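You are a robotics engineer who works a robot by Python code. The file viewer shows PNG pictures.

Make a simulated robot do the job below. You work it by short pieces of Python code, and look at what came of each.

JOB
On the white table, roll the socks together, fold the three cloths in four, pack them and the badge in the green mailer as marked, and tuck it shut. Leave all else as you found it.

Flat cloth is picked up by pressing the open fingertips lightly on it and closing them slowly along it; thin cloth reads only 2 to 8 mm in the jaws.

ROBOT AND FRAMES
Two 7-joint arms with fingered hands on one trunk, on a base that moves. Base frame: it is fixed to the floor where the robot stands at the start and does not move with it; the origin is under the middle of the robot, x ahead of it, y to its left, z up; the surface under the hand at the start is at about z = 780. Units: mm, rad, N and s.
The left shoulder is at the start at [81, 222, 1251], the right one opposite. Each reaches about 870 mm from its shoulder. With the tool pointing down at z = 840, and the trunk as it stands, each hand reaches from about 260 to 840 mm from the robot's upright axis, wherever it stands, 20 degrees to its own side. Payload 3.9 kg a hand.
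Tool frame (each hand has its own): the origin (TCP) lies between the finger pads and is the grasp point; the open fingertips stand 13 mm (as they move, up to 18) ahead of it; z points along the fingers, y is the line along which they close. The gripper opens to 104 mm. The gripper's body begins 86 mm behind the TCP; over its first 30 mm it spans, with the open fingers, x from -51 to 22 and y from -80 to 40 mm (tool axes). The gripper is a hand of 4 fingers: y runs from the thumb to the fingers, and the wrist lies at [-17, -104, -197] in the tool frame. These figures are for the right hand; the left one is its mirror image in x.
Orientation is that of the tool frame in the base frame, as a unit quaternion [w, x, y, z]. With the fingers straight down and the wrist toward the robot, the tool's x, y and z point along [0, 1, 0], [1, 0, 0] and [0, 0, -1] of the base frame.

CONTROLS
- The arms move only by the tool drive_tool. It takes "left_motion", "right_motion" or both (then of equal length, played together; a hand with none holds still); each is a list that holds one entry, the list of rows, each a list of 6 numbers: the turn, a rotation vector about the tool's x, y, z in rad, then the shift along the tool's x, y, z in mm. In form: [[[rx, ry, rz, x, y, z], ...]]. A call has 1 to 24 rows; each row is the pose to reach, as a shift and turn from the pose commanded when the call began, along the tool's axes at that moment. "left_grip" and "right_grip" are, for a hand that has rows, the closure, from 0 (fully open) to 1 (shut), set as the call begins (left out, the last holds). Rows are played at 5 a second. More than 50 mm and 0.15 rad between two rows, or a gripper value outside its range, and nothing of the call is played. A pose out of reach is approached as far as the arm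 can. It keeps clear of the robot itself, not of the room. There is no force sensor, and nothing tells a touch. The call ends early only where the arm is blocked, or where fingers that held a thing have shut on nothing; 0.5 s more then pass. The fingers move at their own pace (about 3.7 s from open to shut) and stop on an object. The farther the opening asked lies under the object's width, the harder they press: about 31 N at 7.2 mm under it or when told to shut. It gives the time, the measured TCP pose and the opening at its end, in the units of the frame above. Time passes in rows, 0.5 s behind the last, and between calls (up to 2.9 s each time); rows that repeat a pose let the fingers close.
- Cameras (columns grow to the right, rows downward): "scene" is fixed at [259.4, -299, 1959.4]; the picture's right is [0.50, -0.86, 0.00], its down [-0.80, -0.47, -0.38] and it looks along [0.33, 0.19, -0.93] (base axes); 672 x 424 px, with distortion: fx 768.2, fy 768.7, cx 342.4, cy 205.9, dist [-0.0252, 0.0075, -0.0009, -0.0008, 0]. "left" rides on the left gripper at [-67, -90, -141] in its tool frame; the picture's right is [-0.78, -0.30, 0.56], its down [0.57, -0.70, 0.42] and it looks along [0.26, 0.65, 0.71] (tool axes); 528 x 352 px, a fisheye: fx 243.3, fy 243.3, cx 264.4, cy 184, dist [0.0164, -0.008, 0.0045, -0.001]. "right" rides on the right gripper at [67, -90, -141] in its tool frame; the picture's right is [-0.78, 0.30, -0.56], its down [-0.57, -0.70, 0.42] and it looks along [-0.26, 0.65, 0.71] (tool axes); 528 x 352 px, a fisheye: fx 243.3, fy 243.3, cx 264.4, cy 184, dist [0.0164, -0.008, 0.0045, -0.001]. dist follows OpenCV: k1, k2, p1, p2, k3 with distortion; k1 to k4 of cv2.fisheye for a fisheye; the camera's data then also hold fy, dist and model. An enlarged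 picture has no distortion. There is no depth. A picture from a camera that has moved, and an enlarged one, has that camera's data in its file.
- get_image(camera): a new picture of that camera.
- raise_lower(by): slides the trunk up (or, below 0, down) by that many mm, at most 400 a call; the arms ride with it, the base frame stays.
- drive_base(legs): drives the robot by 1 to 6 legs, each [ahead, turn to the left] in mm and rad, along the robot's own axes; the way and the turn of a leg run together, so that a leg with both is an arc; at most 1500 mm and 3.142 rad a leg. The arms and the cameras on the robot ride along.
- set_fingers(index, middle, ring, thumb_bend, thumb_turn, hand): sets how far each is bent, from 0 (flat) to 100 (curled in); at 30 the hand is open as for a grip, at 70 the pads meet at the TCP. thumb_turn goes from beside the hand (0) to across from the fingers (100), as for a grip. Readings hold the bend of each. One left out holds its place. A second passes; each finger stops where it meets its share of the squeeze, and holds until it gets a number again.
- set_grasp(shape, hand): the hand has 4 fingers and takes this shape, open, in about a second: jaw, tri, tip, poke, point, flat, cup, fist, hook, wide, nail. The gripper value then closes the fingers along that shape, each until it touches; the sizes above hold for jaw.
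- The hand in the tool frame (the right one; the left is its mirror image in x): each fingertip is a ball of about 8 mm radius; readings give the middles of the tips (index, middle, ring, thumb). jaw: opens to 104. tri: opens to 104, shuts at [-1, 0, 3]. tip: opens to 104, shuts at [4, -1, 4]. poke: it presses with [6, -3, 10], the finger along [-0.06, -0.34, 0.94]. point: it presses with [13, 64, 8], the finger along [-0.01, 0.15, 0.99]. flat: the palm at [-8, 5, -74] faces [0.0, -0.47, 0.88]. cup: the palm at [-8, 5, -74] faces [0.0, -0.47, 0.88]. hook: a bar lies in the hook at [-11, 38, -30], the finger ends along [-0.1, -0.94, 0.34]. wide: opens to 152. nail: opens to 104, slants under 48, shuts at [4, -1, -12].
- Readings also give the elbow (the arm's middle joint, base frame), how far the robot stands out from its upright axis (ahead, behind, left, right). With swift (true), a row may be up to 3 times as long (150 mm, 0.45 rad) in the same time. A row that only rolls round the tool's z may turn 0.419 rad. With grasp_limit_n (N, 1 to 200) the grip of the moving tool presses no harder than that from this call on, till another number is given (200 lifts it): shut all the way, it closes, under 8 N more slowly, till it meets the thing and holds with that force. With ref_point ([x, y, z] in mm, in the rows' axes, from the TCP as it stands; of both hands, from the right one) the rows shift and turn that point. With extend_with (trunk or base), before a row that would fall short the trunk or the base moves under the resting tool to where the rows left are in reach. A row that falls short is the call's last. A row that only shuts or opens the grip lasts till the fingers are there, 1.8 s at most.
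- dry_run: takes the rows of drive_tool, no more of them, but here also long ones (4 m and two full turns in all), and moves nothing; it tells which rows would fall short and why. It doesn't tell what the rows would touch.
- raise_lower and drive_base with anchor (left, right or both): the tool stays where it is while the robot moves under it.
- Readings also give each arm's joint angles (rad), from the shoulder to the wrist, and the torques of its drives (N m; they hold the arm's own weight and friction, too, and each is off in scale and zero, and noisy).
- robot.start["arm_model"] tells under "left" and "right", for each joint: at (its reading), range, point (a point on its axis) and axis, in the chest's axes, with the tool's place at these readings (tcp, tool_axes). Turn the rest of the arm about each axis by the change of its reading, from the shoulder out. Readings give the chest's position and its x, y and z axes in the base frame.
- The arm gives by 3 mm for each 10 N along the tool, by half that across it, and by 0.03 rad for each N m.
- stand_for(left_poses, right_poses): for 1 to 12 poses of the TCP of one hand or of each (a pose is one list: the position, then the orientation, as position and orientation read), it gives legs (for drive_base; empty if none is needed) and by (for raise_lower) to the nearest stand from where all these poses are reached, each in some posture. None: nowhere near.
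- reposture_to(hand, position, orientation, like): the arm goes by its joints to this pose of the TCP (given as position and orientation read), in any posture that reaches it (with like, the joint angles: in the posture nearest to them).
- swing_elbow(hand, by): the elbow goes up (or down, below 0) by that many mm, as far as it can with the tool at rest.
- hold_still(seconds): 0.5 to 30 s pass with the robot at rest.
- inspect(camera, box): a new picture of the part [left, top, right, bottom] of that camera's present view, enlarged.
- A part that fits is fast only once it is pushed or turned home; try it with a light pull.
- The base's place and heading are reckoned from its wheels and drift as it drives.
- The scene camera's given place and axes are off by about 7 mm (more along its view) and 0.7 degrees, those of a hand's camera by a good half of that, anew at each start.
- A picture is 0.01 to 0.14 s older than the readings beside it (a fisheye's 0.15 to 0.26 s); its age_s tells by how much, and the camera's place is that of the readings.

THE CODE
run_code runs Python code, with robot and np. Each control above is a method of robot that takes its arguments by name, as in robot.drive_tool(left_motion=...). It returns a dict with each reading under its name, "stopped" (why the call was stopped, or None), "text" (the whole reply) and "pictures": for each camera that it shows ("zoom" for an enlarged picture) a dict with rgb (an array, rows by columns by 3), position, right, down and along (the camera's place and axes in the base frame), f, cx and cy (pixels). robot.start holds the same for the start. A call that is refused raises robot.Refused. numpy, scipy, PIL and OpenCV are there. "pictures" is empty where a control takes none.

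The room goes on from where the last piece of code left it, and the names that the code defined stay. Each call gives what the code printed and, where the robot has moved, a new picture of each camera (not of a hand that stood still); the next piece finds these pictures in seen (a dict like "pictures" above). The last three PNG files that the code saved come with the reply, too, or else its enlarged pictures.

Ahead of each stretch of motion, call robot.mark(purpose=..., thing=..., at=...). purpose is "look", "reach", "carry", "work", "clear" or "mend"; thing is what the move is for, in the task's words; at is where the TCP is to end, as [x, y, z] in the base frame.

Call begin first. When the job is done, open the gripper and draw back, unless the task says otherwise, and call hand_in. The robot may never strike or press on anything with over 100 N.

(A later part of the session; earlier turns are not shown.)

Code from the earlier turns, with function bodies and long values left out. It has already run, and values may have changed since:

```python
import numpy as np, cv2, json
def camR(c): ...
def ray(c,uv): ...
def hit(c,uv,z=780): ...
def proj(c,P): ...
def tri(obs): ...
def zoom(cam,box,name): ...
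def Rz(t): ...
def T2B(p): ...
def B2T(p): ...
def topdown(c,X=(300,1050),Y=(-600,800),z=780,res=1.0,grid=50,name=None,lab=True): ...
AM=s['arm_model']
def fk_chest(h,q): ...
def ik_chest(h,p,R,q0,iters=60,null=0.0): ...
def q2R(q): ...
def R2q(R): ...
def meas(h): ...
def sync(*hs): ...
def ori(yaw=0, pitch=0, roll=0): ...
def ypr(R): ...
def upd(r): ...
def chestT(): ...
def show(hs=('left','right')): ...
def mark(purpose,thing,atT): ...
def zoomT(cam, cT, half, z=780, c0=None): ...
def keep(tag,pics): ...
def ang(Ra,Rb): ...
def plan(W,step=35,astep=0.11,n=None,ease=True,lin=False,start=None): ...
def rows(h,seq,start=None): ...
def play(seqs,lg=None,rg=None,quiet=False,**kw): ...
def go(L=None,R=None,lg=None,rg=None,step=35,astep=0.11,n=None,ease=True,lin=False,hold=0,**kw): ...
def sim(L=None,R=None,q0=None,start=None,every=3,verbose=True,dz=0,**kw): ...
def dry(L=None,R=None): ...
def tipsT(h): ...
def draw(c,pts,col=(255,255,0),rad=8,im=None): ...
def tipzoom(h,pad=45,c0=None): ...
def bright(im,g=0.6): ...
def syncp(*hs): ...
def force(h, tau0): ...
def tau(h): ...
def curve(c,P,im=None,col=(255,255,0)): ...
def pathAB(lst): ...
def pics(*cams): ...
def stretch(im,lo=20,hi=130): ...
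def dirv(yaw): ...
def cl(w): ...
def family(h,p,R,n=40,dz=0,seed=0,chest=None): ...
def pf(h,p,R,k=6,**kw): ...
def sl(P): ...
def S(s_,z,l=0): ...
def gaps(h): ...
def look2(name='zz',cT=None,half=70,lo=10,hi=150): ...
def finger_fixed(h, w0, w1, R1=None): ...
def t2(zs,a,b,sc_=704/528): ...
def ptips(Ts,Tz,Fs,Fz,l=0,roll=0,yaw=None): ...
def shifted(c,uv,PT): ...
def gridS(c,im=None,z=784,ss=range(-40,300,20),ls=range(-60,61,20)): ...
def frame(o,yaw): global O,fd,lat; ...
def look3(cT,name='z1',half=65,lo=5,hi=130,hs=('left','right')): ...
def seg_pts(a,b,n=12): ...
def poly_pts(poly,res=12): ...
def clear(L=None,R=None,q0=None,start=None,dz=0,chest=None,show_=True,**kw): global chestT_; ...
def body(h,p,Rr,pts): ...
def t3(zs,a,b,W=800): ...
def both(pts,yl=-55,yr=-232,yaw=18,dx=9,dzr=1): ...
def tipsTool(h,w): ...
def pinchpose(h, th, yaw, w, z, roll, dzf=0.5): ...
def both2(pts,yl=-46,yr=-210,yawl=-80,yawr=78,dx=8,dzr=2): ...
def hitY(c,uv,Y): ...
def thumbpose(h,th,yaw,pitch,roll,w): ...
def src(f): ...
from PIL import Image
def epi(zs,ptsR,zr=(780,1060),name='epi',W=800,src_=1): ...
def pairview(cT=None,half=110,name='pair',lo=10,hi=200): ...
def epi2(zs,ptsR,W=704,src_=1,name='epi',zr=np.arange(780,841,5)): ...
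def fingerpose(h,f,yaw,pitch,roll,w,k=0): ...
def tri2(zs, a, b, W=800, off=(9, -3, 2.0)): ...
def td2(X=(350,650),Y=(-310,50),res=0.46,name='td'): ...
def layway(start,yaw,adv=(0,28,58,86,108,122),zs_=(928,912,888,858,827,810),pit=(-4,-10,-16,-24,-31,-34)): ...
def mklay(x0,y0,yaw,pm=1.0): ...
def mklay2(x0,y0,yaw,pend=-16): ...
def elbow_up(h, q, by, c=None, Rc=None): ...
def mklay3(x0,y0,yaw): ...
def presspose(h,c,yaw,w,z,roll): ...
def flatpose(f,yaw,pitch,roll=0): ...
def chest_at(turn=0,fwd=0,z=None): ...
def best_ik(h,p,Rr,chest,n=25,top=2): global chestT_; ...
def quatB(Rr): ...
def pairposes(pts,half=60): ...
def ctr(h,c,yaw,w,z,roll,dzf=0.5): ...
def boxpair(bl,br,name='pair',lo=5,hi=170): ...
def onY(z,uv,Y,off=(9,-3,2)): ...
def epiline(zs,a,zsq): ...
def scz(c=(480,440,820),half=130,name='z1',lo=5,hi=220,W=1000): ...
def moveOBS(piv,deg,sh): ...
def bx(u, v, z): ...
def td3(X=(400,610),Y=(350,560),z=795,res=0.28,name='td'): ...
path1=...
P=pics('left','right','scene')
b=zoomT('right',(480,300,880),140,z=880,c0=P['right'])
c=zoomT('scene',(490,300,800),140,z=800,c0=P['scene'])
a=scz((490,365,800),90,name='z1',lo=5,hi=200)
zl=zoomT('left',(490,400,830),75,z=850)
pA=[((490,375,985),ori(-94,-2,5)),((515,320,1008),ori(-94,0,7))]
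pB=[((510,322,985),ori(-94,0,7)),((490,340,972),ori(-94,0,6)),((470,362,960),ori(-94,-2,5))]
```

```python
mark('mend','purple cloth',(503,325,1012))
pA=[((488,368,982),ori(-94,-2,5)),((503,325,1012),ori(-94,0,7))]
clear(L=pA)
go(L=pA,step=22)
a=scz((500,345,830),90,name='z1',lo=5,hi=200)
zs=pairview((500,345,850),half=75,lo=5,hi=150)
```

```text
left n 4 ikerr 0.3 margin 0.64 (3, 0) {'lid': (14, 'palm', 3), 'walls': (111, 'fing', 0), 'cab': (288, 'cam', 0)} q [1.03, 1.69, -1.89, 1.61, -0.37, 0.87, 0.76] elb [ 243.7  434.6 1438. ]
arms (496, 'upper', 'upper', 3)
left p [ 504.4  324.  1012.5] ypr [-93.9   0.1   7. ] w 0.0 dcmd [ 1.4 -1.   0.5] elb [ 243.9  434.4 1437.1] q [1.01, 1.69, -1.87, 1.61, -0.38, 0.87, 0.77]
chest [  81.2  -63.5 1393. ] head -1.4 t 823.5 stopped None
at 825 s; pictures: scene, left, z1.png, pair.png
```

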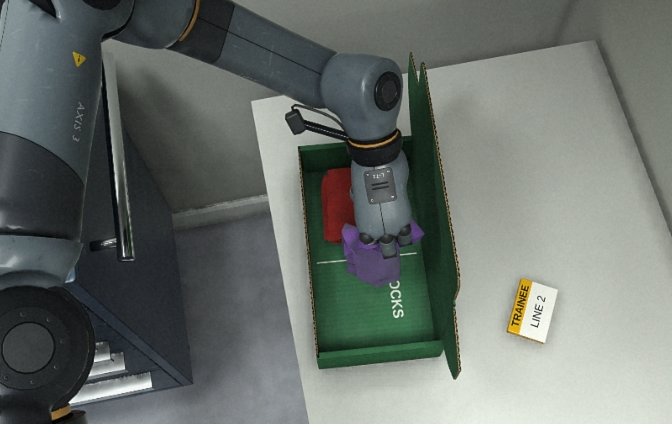

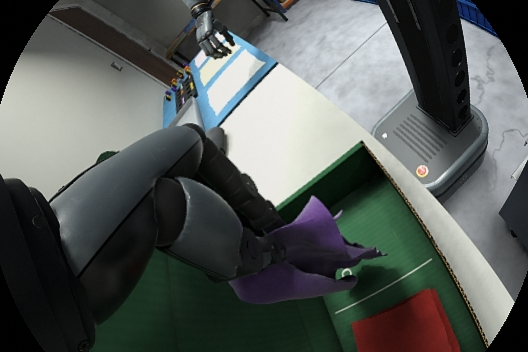

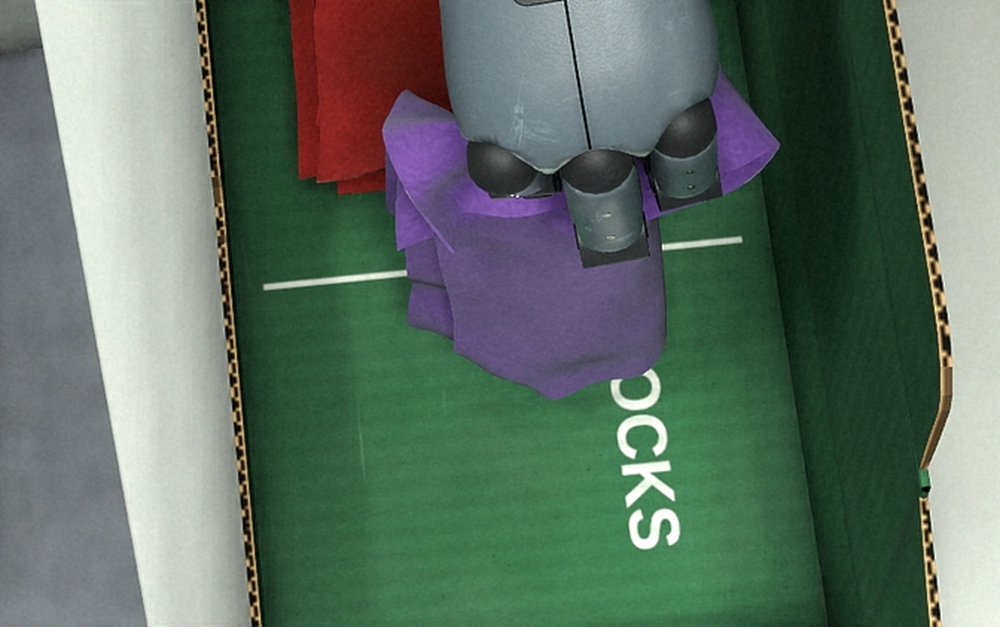

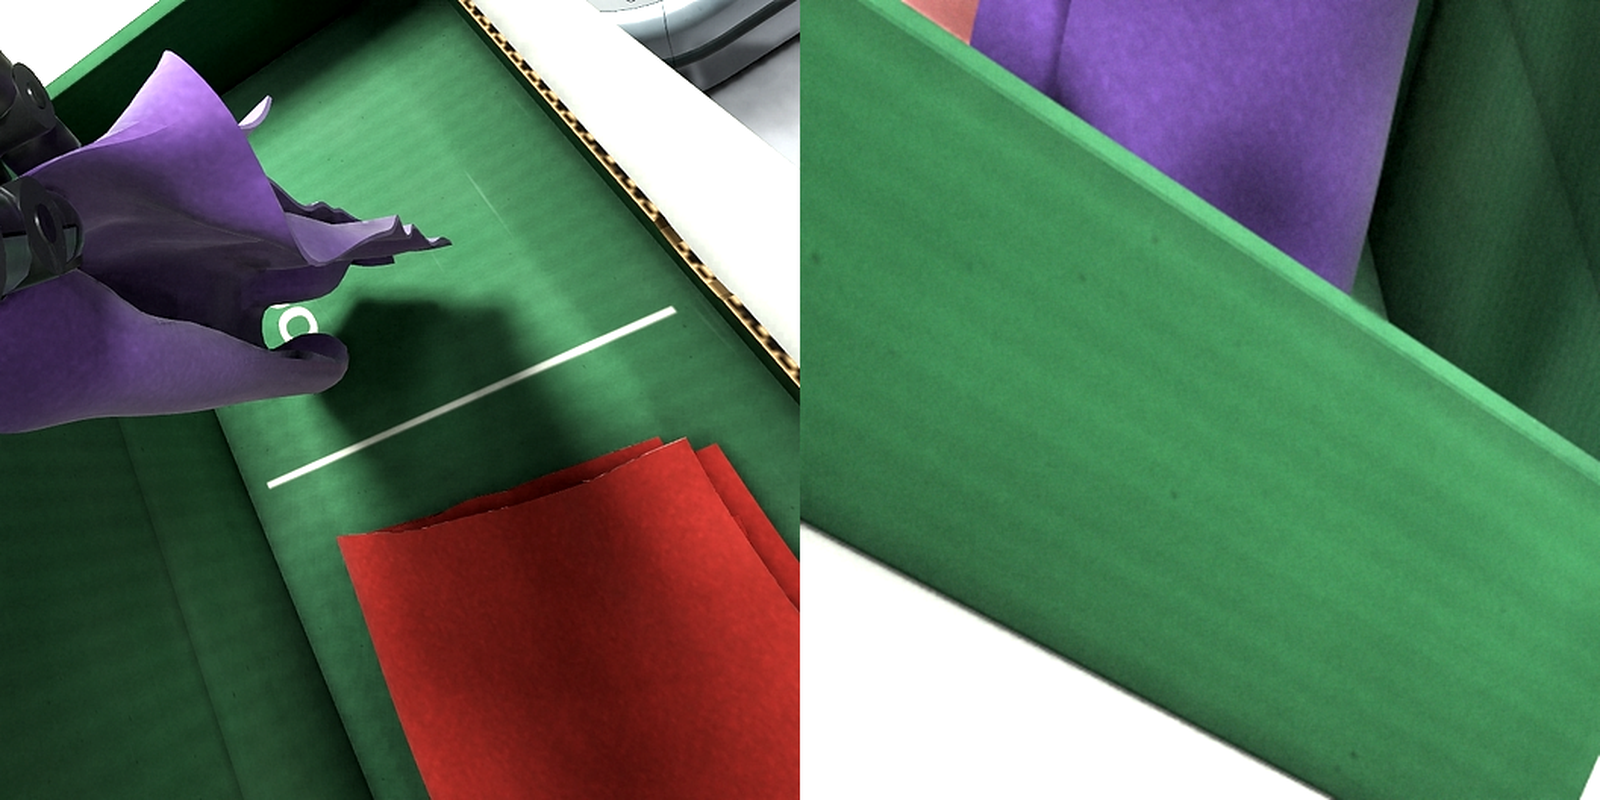

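```python
pA=[((495,335,1012),ori(-94,-25,5)),((490,345,1012),ori(-94,-55,3))]
clear(L=pA)
pB=[((490,380,965),ori(-94,-55,3)),((490,440,940),ori(-94,-50,3)),((490,500,875),ori(-94,-40,3)),((488,445,822),ori(-94,-20,0))]
clear(L=pA+pB)
print(dry(L=pA)[:200] if dry(L=pA) else None)
```

```text
left n 10 ikerr 0.0 margin 0.54 (3, 9) {'lid': (15, 'palm', 0), 'walls': (139, 'fing', 9), 'cab': (325, 'cam', 0)} q [1.42, 1.49, -2.02, 1.88, -1.89, 0.99, 2.3] elb [ 311.8  405.6 1454.3]
arms (491, 'upper', 'upper', 9)
left n 20 ikerr 0.1 margin 0.5 (3, 12) {'lid': (7, 'wrist', 10), 'walls': (11, 'thumb', 16), 'cab': (250, 'cam', 19)} q [0.63, 1.2, -1.7, 0.89, -0.56, 0.79, 0.75] elb [ 289.6  402.3 1300.1]
arms (491, 'upper', 'upper', 19)
every row is in reach
left fingertips at the last pose, as now bent (base frame): [[581.0, -133.0, 1007.0], [589.0, -149.0, 1005.0], [600.0, -163.0, 1012.0], [591.0, -134.0, 1020.0]]
every row is in reach
left fingertips at the last pose, as now bent (base frame): [[581.0, -133.0, 1007.0], [589.0, -149.0, 1005.0], [600.0, -163.0, 1012.0], [591.0, -134.0, 1020.0]]
every row is in reach
left fingertips at the last pose, as now bent (base frame): [[581.0, -133.0, 1007.0], [589.0, -149.0, 1005.0], [600.0, -163.0, 1012.0], [591.0, -134.0, 1020.0]]
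at 826 s; pictures: scene
```

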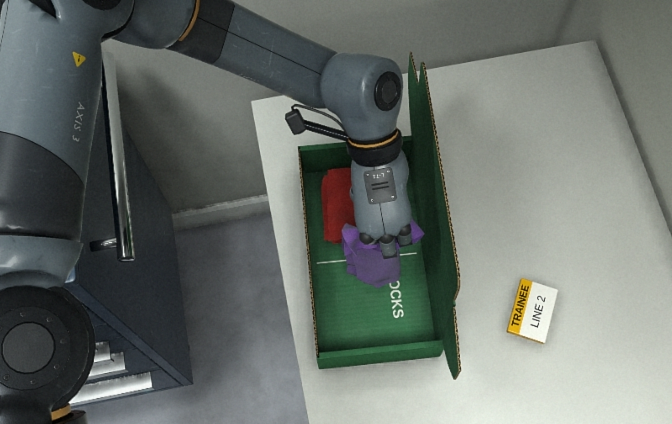

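```python
mark('mend','purple cloth',(488,330,1015))
pA=[((495,327,1014),ori(-92,-25,5)),((488,330,1015),ori(-92,-52,3))]
go(L=pA,astep=0.1)
print(gaps('left'))
a=scz((500,365,830),100,name='z1',lo=5,hi=200)
zs=pairview((490,365,880),half=100,lo=5,hi=150)
```

```text
left p [ 489.   329.2 1015.2] ypr [-91.9 -51.9   3.2] w 0.0 dcmd [ 1.  -0.8  0.2] elb [ 312.3  404.5 1459. ] q [1.47, 1.49, -2.06, 1.89, -1.82, 0.97, 2.31]
chest [  81.2  -63.5 1391.1] head -1.4 t 828.6 stopped None
[ 0.9  5.5 16.6]
at 830 s; pictures: scene, left, z1.png, pair.png
```

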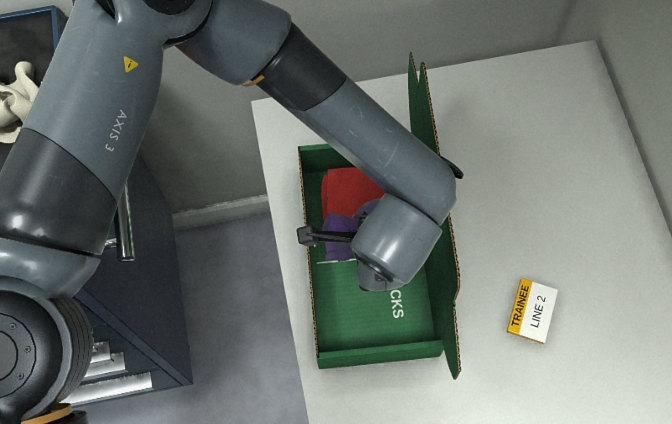

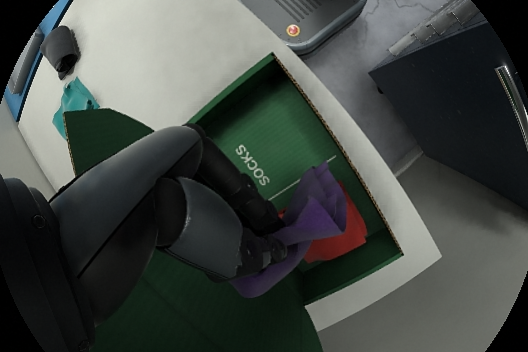

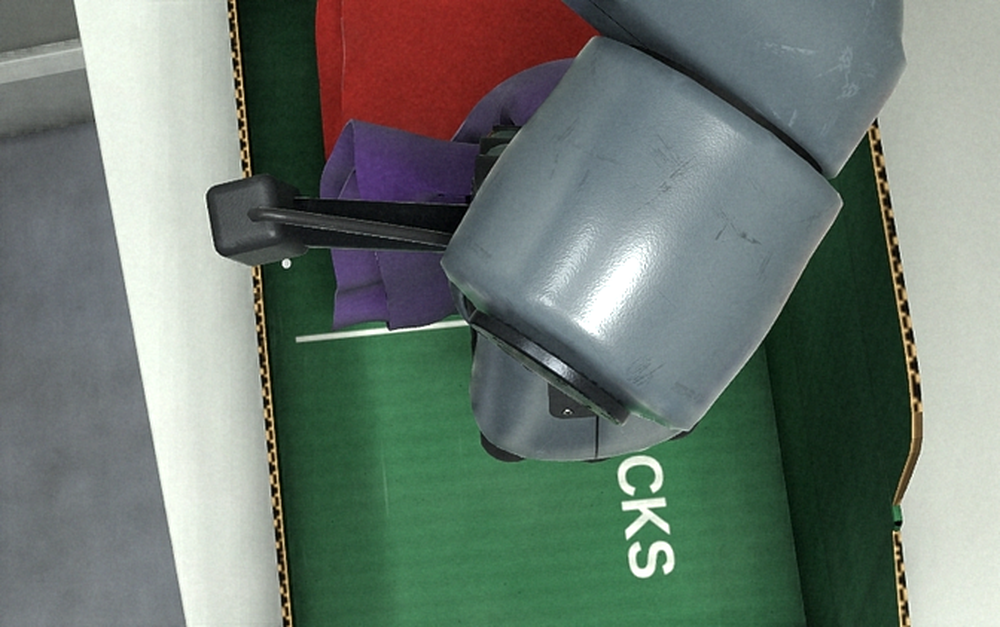

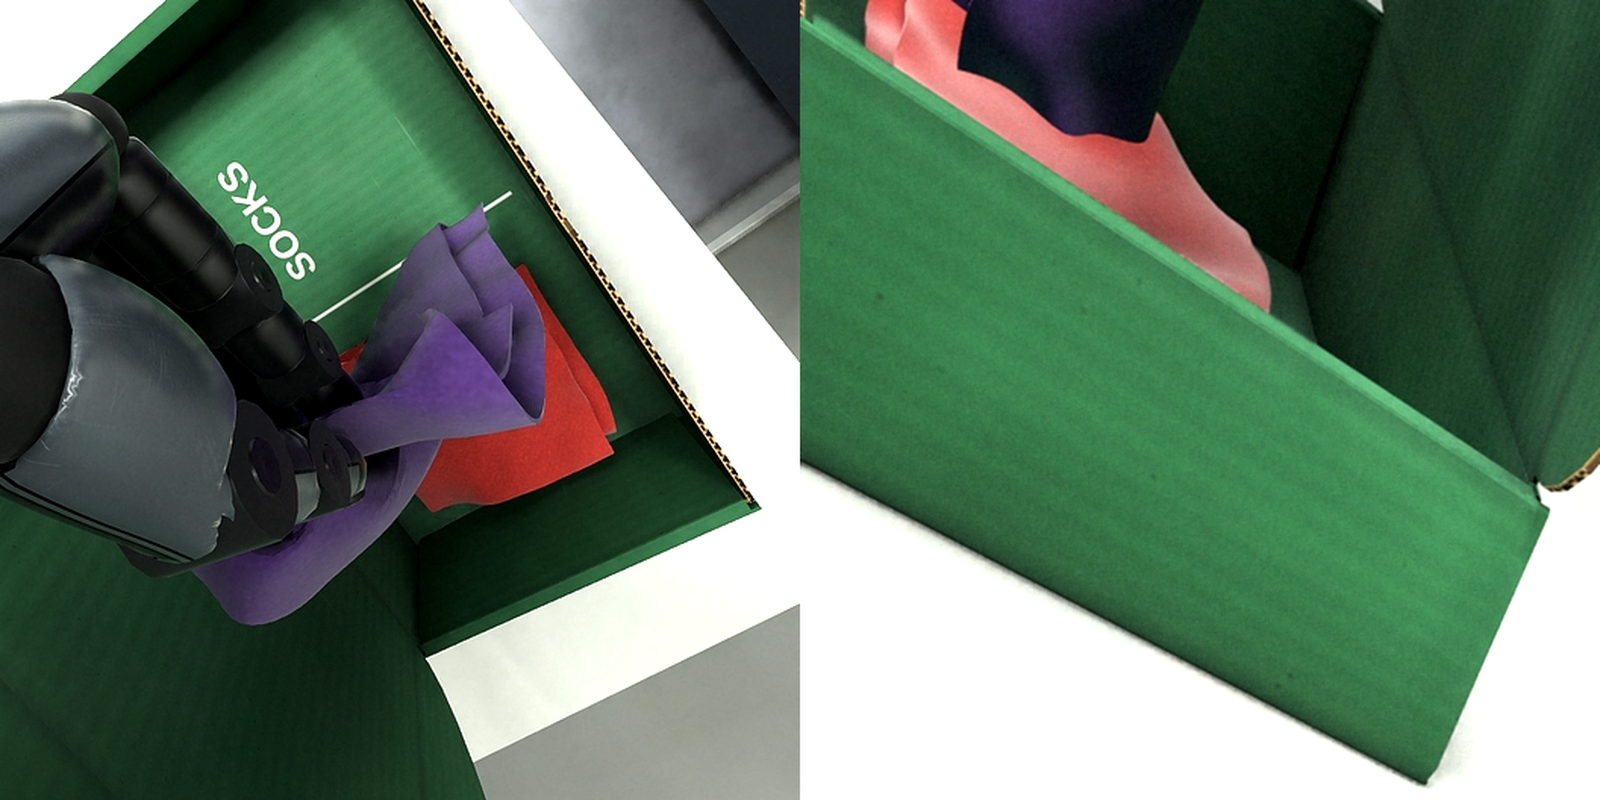

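```python
P=pics('left','right')
b=zoomT('right',(490,400,930),130,z=930,c0=P['right'])
a=zoomT('left',(490,400,900),80,z=900,c0=P['left'])
Image.fromarray(np.hstack([cv2.resize(stretch(z['rgb'],0,hi),(800,800)) for z,hi in ((a,110),(b,120))])).save('z1.png')
```

```text
at 830 s; pictures: z1.png
```

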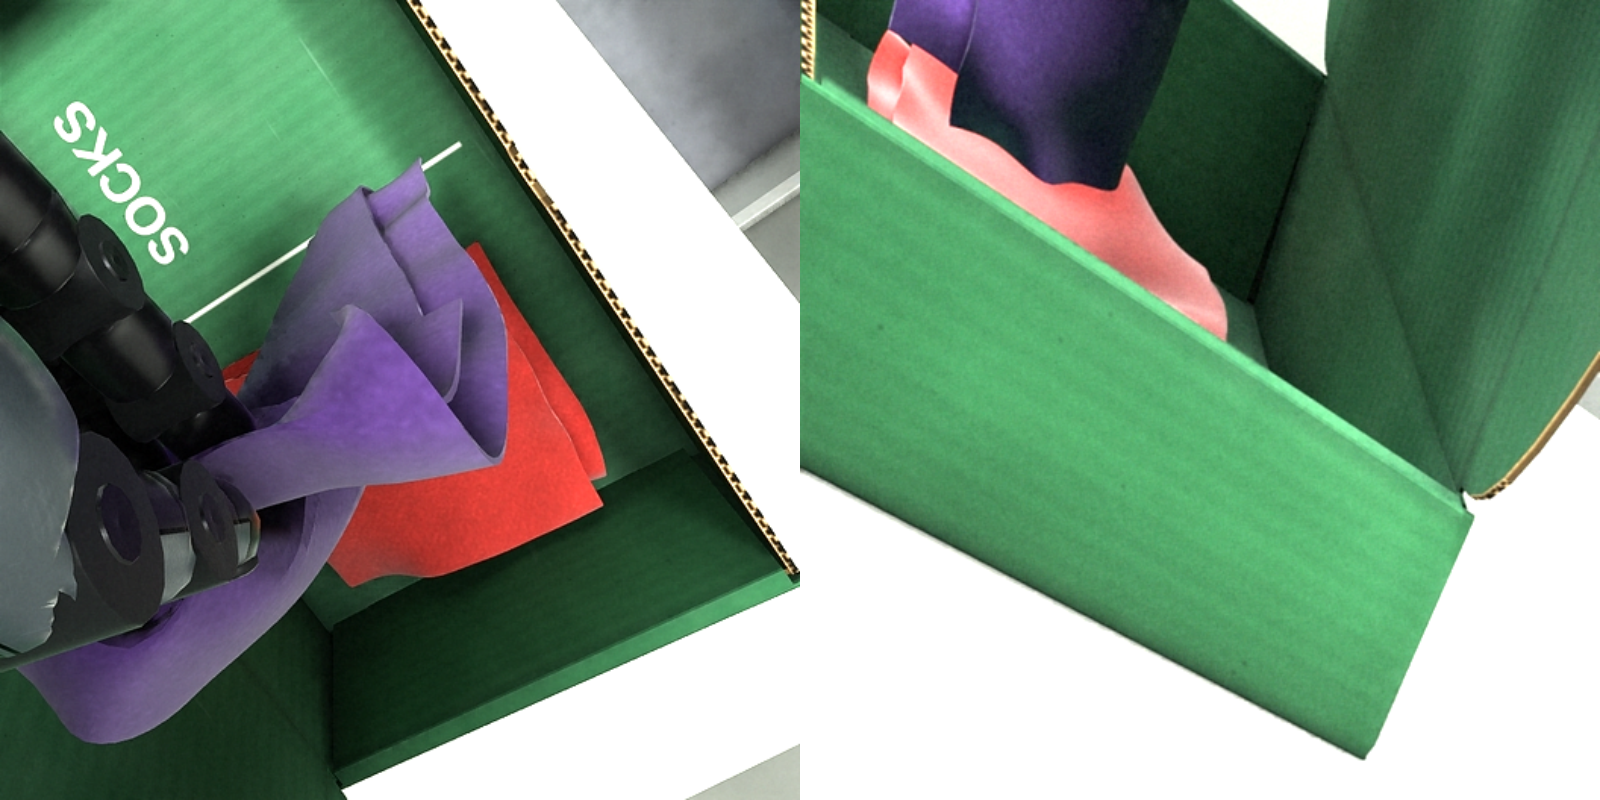

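```python
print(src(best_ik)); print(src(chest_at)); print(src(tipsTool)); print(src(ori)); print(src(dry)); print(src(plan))
print(np.array(AM['left']['range']).round(2).tolist())
print([l for l in robot.start['text'].split('\n') if 'out' in l.lower()][:5])
```

```text
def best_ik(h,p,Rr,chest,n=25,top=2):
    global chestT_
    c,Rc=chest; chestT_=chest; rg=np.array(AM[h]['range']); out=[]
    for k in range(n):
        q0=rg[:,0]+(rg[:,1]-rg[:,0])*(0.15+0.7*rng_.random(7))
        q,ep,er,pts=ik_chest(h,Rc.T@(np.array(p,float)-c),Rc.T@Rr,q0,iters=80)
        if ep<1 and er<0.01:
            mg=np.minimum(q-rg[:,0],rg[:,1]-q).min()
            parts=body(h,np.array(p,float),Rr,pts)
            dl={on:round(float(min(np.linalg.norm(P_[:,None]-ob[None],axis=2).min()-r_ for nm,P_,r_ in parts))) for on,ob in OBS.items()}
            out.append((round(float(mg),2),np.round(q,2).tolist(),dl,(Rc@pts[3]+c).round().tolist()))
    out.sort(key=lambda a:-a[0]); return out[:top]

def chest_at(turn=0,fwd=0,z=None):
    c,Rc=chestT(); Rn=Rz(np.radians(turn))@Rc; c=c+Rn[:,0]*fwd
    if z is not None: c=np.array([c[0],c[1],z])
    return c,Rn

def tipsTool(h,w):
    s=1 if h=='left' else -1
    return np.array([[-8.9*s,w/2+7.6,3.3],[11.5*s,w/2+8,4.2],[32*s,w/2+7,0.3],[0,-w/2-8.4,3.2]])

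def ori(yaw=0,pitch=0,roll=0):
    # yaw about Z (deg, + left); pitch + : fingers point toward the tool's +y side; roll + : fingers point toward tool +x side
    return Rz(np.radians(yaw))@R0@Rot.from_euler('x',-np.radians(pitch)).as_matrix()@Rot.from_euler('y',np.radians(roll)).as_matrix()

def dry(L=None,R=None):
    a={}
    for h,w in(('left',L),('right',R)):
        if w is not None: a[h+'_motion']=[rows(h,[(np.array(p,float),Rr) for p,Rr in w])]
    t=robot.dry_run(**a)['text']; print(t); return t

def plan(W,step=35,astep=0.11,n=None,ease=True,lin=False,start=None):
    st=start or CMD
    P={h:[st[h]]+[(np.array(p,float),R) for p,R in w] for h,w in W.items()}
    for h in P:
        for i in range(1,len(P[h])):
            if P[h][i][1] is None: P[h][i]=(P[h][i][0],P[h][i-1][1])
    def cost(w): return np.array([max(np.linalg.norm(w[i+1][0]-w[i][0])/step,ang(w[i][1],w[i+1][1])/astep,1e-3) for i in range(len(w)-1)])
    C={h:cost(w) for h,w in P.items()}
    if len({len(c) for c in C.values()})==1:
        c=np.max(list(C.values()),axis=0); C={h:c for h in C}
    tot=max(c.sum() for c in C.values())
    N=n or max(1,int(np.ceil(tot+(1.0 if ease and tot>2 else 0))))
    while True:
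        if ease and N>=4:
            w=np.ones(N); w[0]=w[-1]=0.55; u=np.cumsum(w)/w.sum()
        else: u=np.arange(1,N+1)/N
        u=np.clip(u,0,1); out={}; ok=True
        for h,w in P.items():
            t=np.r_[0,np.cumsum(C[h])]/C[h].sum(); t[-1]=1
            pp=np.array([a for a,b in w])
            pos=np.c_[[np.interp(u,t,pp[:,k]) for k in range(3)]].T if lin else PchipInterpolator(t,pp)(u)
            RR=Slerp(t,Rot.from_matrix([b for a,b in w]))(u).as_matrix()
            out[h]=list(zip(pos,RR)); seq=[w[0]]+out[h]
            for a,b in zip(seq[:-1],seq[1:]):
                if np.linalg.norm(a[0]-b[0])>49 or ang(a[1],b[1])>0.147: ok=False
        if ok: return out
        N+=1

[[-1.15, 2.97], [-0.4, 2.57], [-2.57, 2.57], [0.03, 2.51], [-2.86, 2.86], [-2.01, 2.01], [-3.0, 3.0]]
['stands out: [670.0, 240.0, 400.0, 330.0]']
at 830 s; pictures: none, as the robot has not moved
```

```python
for Y in (-10,60):
  for pit in (50,65,80):
    for z in (1391,1280,1180):
        r_=best_ik('left',(338,Y,785),ori(0,pit,0),chest_at(z=z),n=10,top=1)
        print(Y,pit,z,r_)
for pit in (50,65,80):
    print(pit); dry(L=[((420,20,1000),ori(-45,0,0)),((338,20,785),ori(0,pit,0))])
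```

```text
-10 50 1391 [(0.48, [-0.55, 0.08, -0.86, 1.17, 0.73, 1.15, -0.7], {'lid': 255, 'walls': 173, 'cab': 194}, [16.0, 152.0, 1134.0])]
-10 50 1280 [(0.63, [-0.52, 0.46, -1.0, 1.48, -2.11, -1.19, 2.37], {'lid': 255, 'walls': 173, 'cab': 57}, [19.0, 258.0, 1042.0])]
-10 50 1180 [(0.64, [-0.49, 0.67, -1.17, 1.87, -1.9, -1.25, 2.07], {'lid': 255, 'walls': 173, 'cab': -21}, [29.0, 309.0, 964.0])]
-10 65 1391 [(0.26, [-0.15, 0.0, -1.4, 0.63, 1.21, 1.75, -0.63], {'lid': 256, 'walls': 177, 'cab': 194}, [117.0, 129.0, 1104.0])]
-10 65 1280 [(0.6, [-0.49, 0.36, -1.16, 1.52, 0.88, 1.41, -0.94], {'lid': 256, 'walls': 177, 'cab': 75}, [23.0, 230.0, 1029.0])]
-10 65 1180 [(0.58, [-0.57, 0.54, -1.0, 1.68, -2.27, -1.31, 2.33], {'lid': 256, 'walls': 177, 'cab': 11}, [7.0, 276.0, 957.0])]
-10 80 1391 []
-10 80 1280 [(0.36, [-0.49, 0.11, -0.97, 1.1, 0.51, 1.64, -0.68], {'lid': 258, 'walls': 178, 'cab': 133}, [31.0, 161.0, 1016.0])]
-10 80 1180 [(0.46, [-0.46, 0.48, -1.25, 1.72, 0.74, 1.55, -1.05], {'lid': 258, 'walls': 178, 'cab': 29}, [30.0, 262.0, 938.0])]
60 50 1391 [(0.54, [-0.61, 0.18, -0.75, 1.25, 0.65, 1.09, -0.58], {'lid': 231, 'walls': 110, 'cab': 164}, [-0.0, 181.0, 1144.0])]
60 50 1280 [(0.5, [-0.6, 0.61, -0.88, 1.56, -2.15, -1.14, 2.5], {'lid': 231, 'walls': 110, 'cab': 30}, [4.0, 295.0, 1070.0])]
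60 50 1180 [(0.22, [0.17, 0.93, -1.86, 1.95, -1.46, -1.78, 2.16], {'lid': 231, 'walls': 110, 'cab': 4}, [198.0, 372.0, 987.0])]
60 65 1391 [(0.4, [-0.39, -0.0, -0.7, 0.69, 0.49, 1.56, -0.39], {'lid': 232, 'walls': 115, 'cab': 183}, [65.0, 136.0, 1115.0])]
60 65 1280 [(0.59, [-0.56, 0.49, -1.04, 1.6, 0.85, 1.37, -0.81], {'lid': 232, 'walls': 115, 'cab': 59}, [7.0, 264.0, 1051.0])]
60 65 1180 [(0.32, [-0.15, 0.86, -1.47, 1.73, -1.84, -1.68, 2.27], {'lid': 232, 'walls': 115, 'cab': -24}, [121.0, 357.0, 971.0])]
60 80 1391 []
60 80 1280 [(0.41, [-0.57, 0.19, -0.81, 1.19, 0.43, 1.6, -0.53], {'lid': 234, 'walls': 118, 'cab': 114}, [9.0, 185.0, 1028.0])]
60 80 1180 [(0.46, [-0.53, 0.63, -1.14, 1.8, 0.74, 1.55, -0.92], {'lid': 234, 'walls': 118, 'cab': -11}, [17.0, 300.0, 965.0])]
50
every row is in reach
left fingertips at the last pose, as now bent (base frame): [[236.0, -250.0, 786.0], [251.0, -239.0, 788.0], [261.0, -223.0, 785.0], [235.0, -237.0, 775.0]]
65
every row is in reach
left fingertips at the last pose, as now bent (base frame): [[236.0, -250.0, 787.0], [251.0, -239.0, 790.0], [261.0, -223.0, 786.0], [237.0, -240.0, 774.0]]
80
left hand would fall short: row 2 (row 2: the arm is stretched; short by 23.0 mm and 0.157 rad; the last pose is in reach with the trunk moved by -100.0 mm; with extend_with the robot looks for a place from which the rows are in reach)
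left fingertips at the last pose, as now bent (base frame): [[236.0, -249.0, 789.0], [250.0, -238.0, 791.0], [261.0, -223.0, 786.0], [239.0, -242.0, 774.0]]
at 830 s; pictures: scene
```

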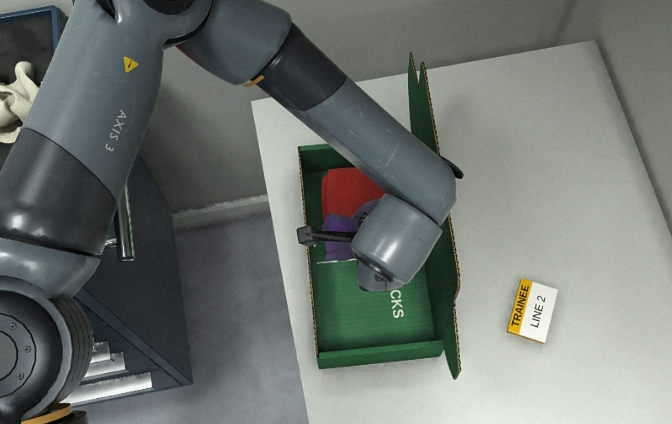

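```python
pC=[((478,280,1040),ori(-88,-25,3)),((455,170,1065),ori(-70,-5,2)),((400,60,1040),ori(-40,0,0)),((320,0,985),ori(-10,0,0)),((305,-10,955),ori(0,0,0))]
pD=[((340,-10,935),ori(0,0,0)),((400,-10,900),ori(0,-3,0)),((455,-10,858),ori(0,-8,0)),((495,-10,822),ori(0,-13,0))]
clear(L=pC); clear(L=pC+pD); dry(L=pC+pD)
```

```text
left n 21 ikerr 50.7 margin 0.03 (7, 11) {'lid': (18, 'palm', 0), 'walls': (146, 'fing', 0), 'cab': (136, 'upper', 14)} q [-1.12, 0.19, -0.25, 2.48, -2.83, 0.76, 2.97] elb [-107.8  168.8 1247.4]
arms (256, 'cam', 'cam', 20)
left n 28 ikerr 56.3 margin 0.03 (7, 11) {'lid': (18, 'palm', 0), 'walls': (101, 'wrist', 27), 'cab': (137, 'elbow', 14)} q [-0.45, -0.37, 0.13, 1.62, -2.83, 0.71, 2.47] elb [  72.1   55.1 1131.7]
arms (195, 'cam', 'fing', 27)
left hand would fall short: row 4, 5, 6, 7, 8, 9 (row 4: joint 4 at its end (1 is at the shoulder); short by 86.0 mm and 0.419 rad; another posture of the arm reaches the last pose; with extend_with the robot looks for a place from which the rows are in reach)
left fingertips at the last pose, as now bent (base frame): [[316.0, -385.0, 819.0], [331.0, -375.0, 818.0], [341.0, -359.0, 822.0], [312.0, -370.0, 823.0]]
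at 830 s; pictures: scene
```

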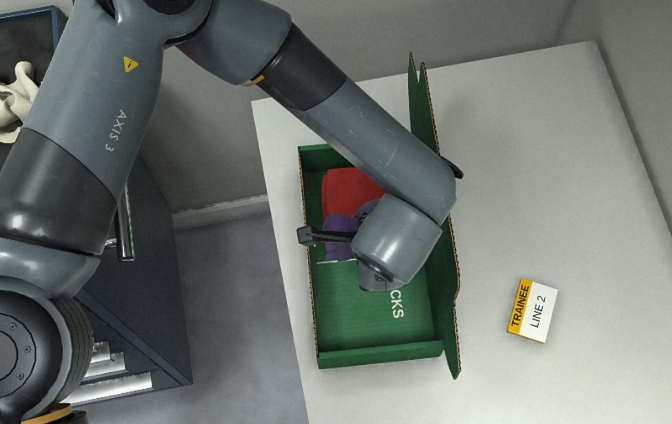

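```python
pC=[((484,315,1010),ori(-90,-25,3)),((474,260,1005),ori(-84,0,2)),((458,160,1003),ori(-66,10,0)),((435,60,1003),ori(-42,12,0)),((385,-15,990),ori(-15,10,0)),((345,-35,968),ori(0,8,0)),((345,-35,945),ori(0,6,0))]
pD=[((372,-35,922),ori(0,3,0)),((410,-35,895),ori(0,-2,0)),((455,-35,858),ori(0,-8,0)),((495,-35,822),ori(0,-13,0))]
clear(L=pC); clear(L=pC+pD); t=dry(L=pC+pD)
```

```text
left n 24 ikerr 0.1 margin 0.08 (4, 16) {'lid': (19, 'palm', 0), 'walls': (122, 'thumb', 11), 'cab': (136, 'elbow', 18)} q [-0.69, 0.33, -1.01, 2.1, -1.02, -1.0, 1.11] elb [ -28.3  214.7 1168.3]
arms (223, 'cam', 'cam', 23)
left n 30 ikerr 0.2 margin 0.08 (4, 16) {'lid': (19, 'palm', 0), 'walls': (121, 'thumb', 11), 'cab': (136, 'upper', 19)} q [-0.13, 0.03, -0.69, 1.53, -0.34, -1.1, 0.77] elb [ 141.5  148.8 1101.1]
arms (170, 'cam', 'fing', 29)
every row is in reach
left fingertips at the last pose, as now bent (base frame): [[297.0, -401.0, 819.0], [312.0, -392.0, 818.0], [323.0, -376.0, 822.0], [293.0, -386.0, 823.0]]
at 830 s; pictures: scene
```

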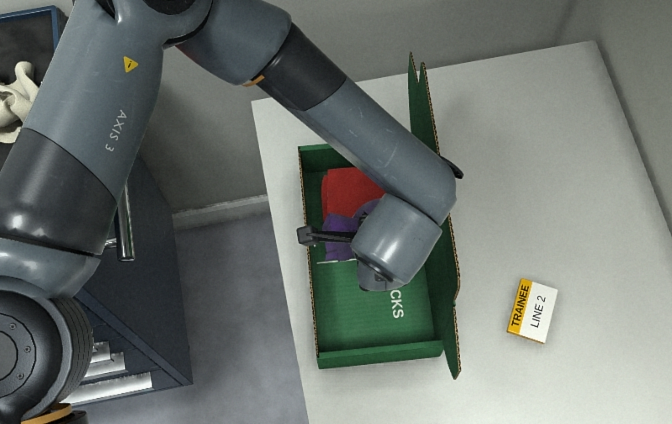

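```python
mark('mend','purple cloth',(345,-35,945))
go(L=pC,step=32,astep=0.12)
print(gaps('left'))
zs=pairview((335,-35,830),half=110,lo=5,hi=190)
```

```text
left p [345.3 -35.6 945.7] ypr [ 0.1  6.  -0.1] w 0.0 dcmd [ 0.3 -0.6  0.7] elb [ -20.   223.3 1163.9] q [-0.66, 0.36, -1.03, 2.11, -1.01, -1.03, 1.13]
chest [  80.8  -63.8 1391. ] head -1.4 t 835.0 stopped None
[ 1.2  5.4 14.2]
at 836 s; pictures: scene, left, pair.png
```

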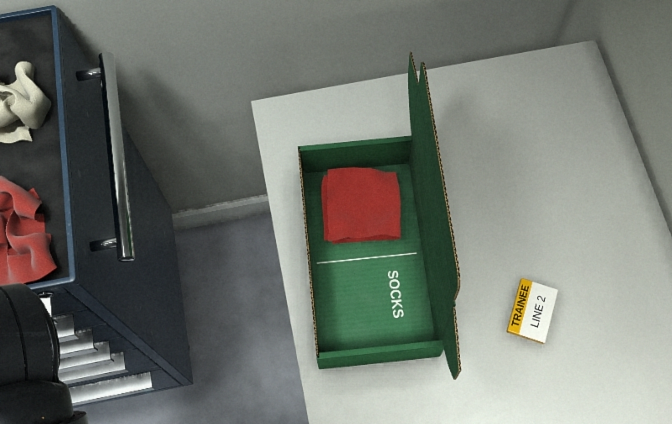

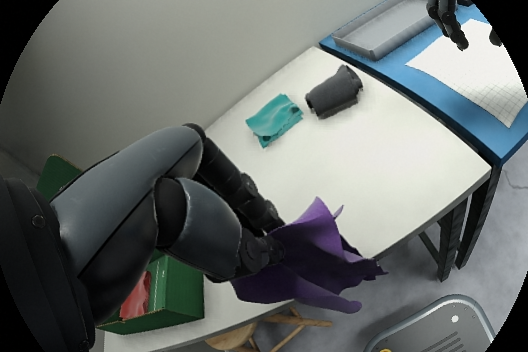

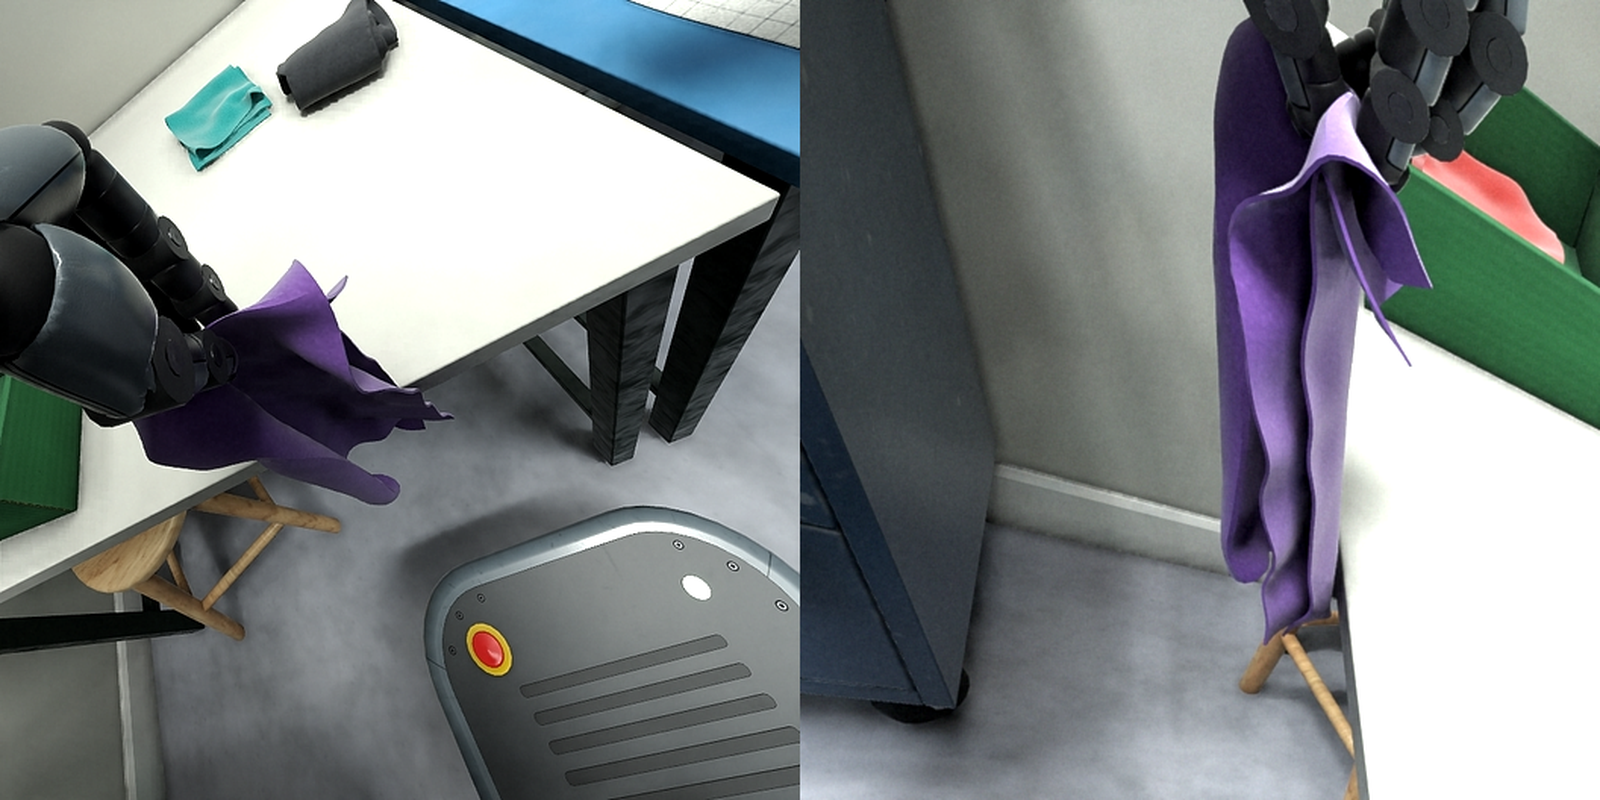

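```python
mark('mend','purple cloth',(495,-35,822))
go(L=pD,step=22)
print(gaps('left'))
zs=pairview((420,-25,800),half=130,lo=5,hi=190)
P=td2(X=(290,620),Y=(-160,110),res=0.42)
```

```text
left p [495.1 -37.1 823.3] ypr [  0.  -13.1  -0.1] w 0.0 dcmd [ 0.1 -2.1  1.3] elb [ 174.9  196.4 1104. ] q [-0.01, 0.21, -0.86, 1.57, -0.21, -1.15, 0.98]
chest [  81.2  -63.9 1390.9] head -1.4 t 838.6 stopped None
[ 1.   5.4 14.2]
at 839 s; pictures: scene, left, pair.png, td.png
```

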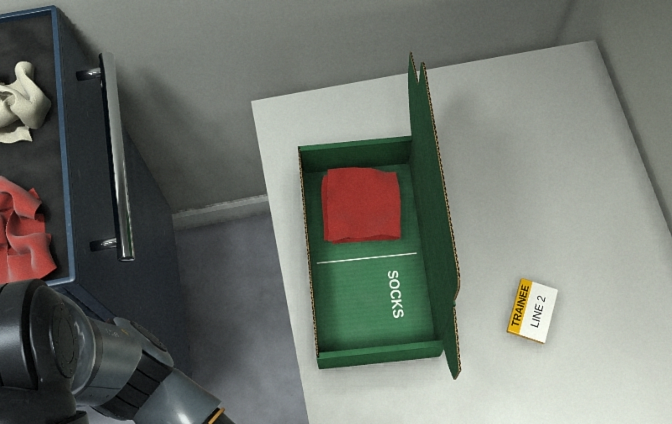

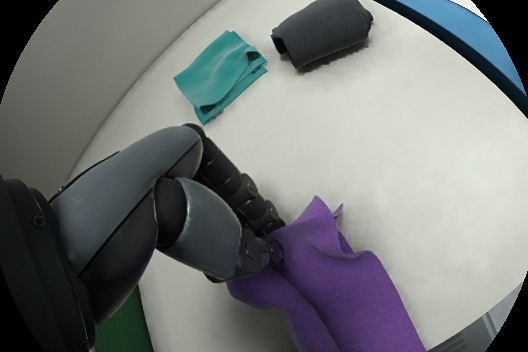

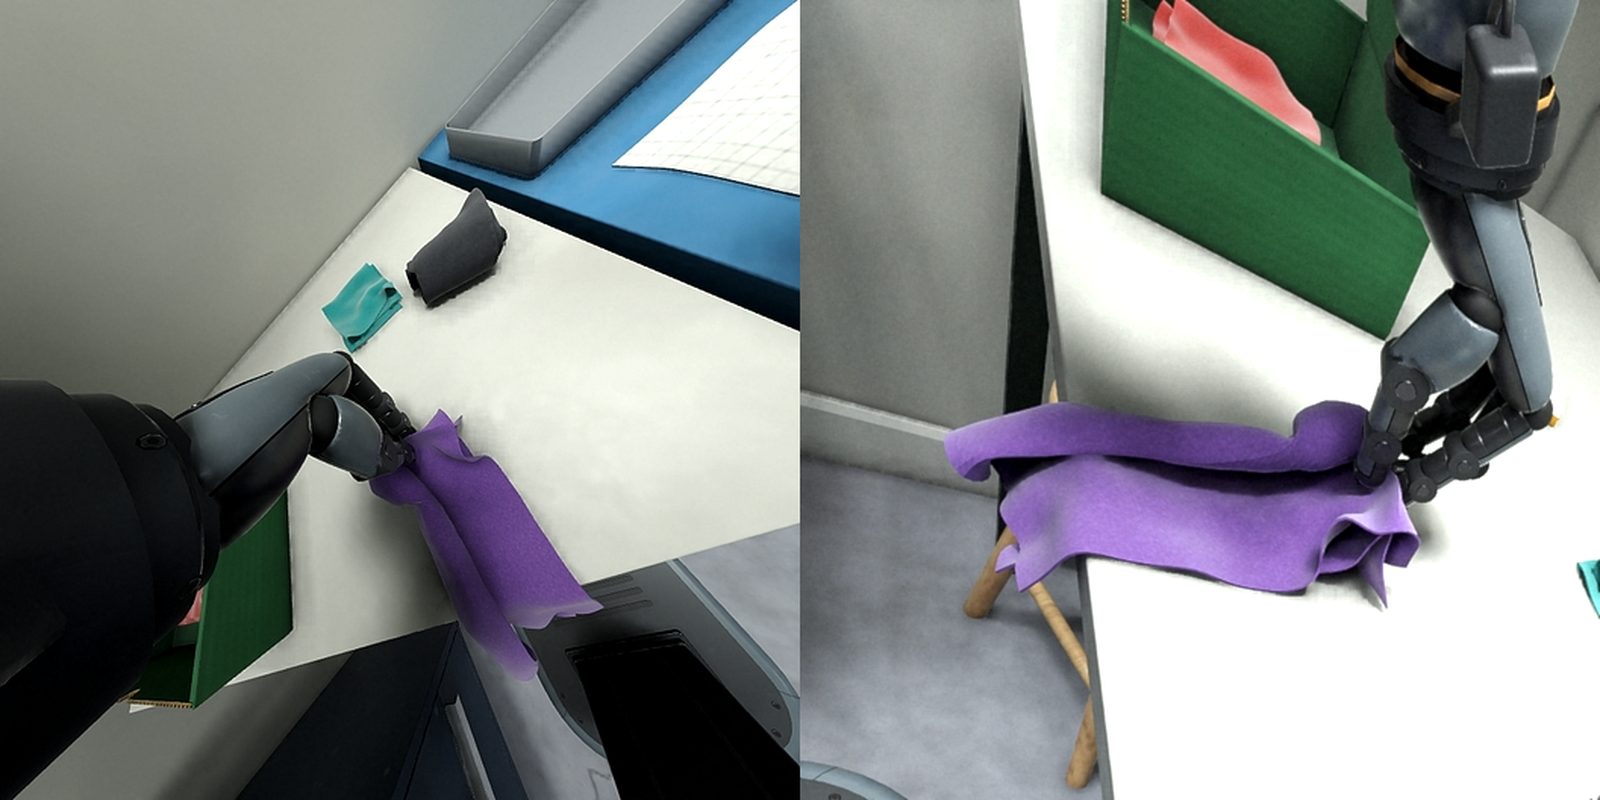

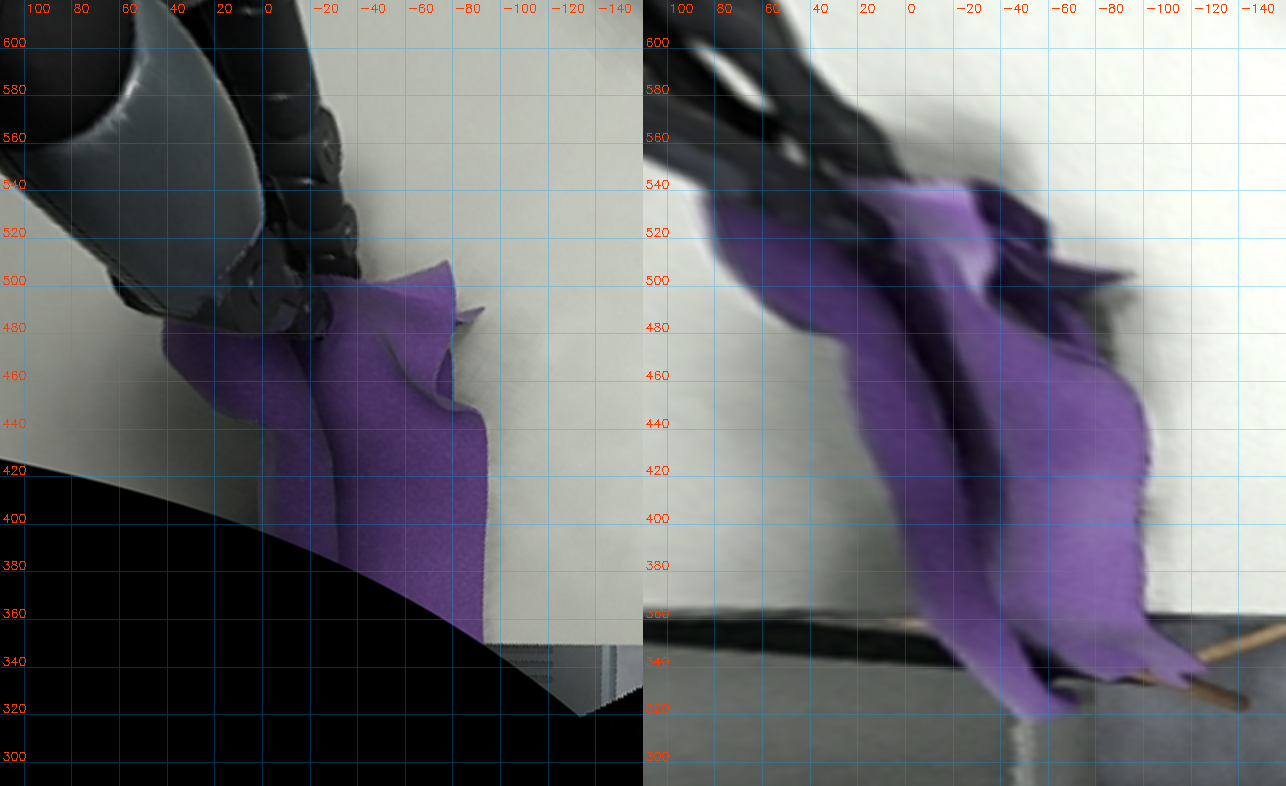

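```python
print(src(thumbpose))
mark('mend','purple cloth',(505,-35,797))
p0=thumbpose('left',(479,-35,799),0,-13,0,0)
go(L=[p0],step=10,ease=False)
N=10
seq=[thumbpose('left',(479+0.3*i,-35,799-0.25*i),0,-13+1.0*i,0,5.6*i) for i in range(1,N+1)]
play({'left':seq+[seq[-1]]},lg=cl(56))
print(np.round(tipsT('left'),0))
zs=pairview((440,-25,800),half=130,lo=5,hi=190)
```

```text
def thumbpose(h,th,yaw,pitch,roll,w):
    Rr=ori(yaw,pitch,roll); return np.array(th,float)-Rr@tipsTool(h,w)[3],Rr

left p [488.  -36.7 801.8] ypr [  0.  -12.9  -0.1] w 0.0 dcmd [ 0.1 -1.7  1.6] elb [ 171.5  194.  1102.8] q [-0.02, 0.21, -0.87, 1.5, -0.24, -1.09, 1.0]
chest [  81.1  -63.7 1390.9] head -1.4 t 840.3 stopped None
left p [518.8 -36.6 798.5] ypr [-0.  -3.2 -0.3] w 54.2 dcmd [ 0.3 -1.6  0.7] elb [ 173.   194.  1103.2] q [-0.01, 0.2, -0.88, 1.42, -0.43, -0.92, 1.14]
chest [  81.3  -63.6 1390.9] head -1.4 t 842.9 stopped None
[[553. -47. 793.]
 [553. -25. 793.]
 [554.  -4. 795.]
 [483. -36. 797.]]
at 843 s; pictures: scene, left, pair.png
```

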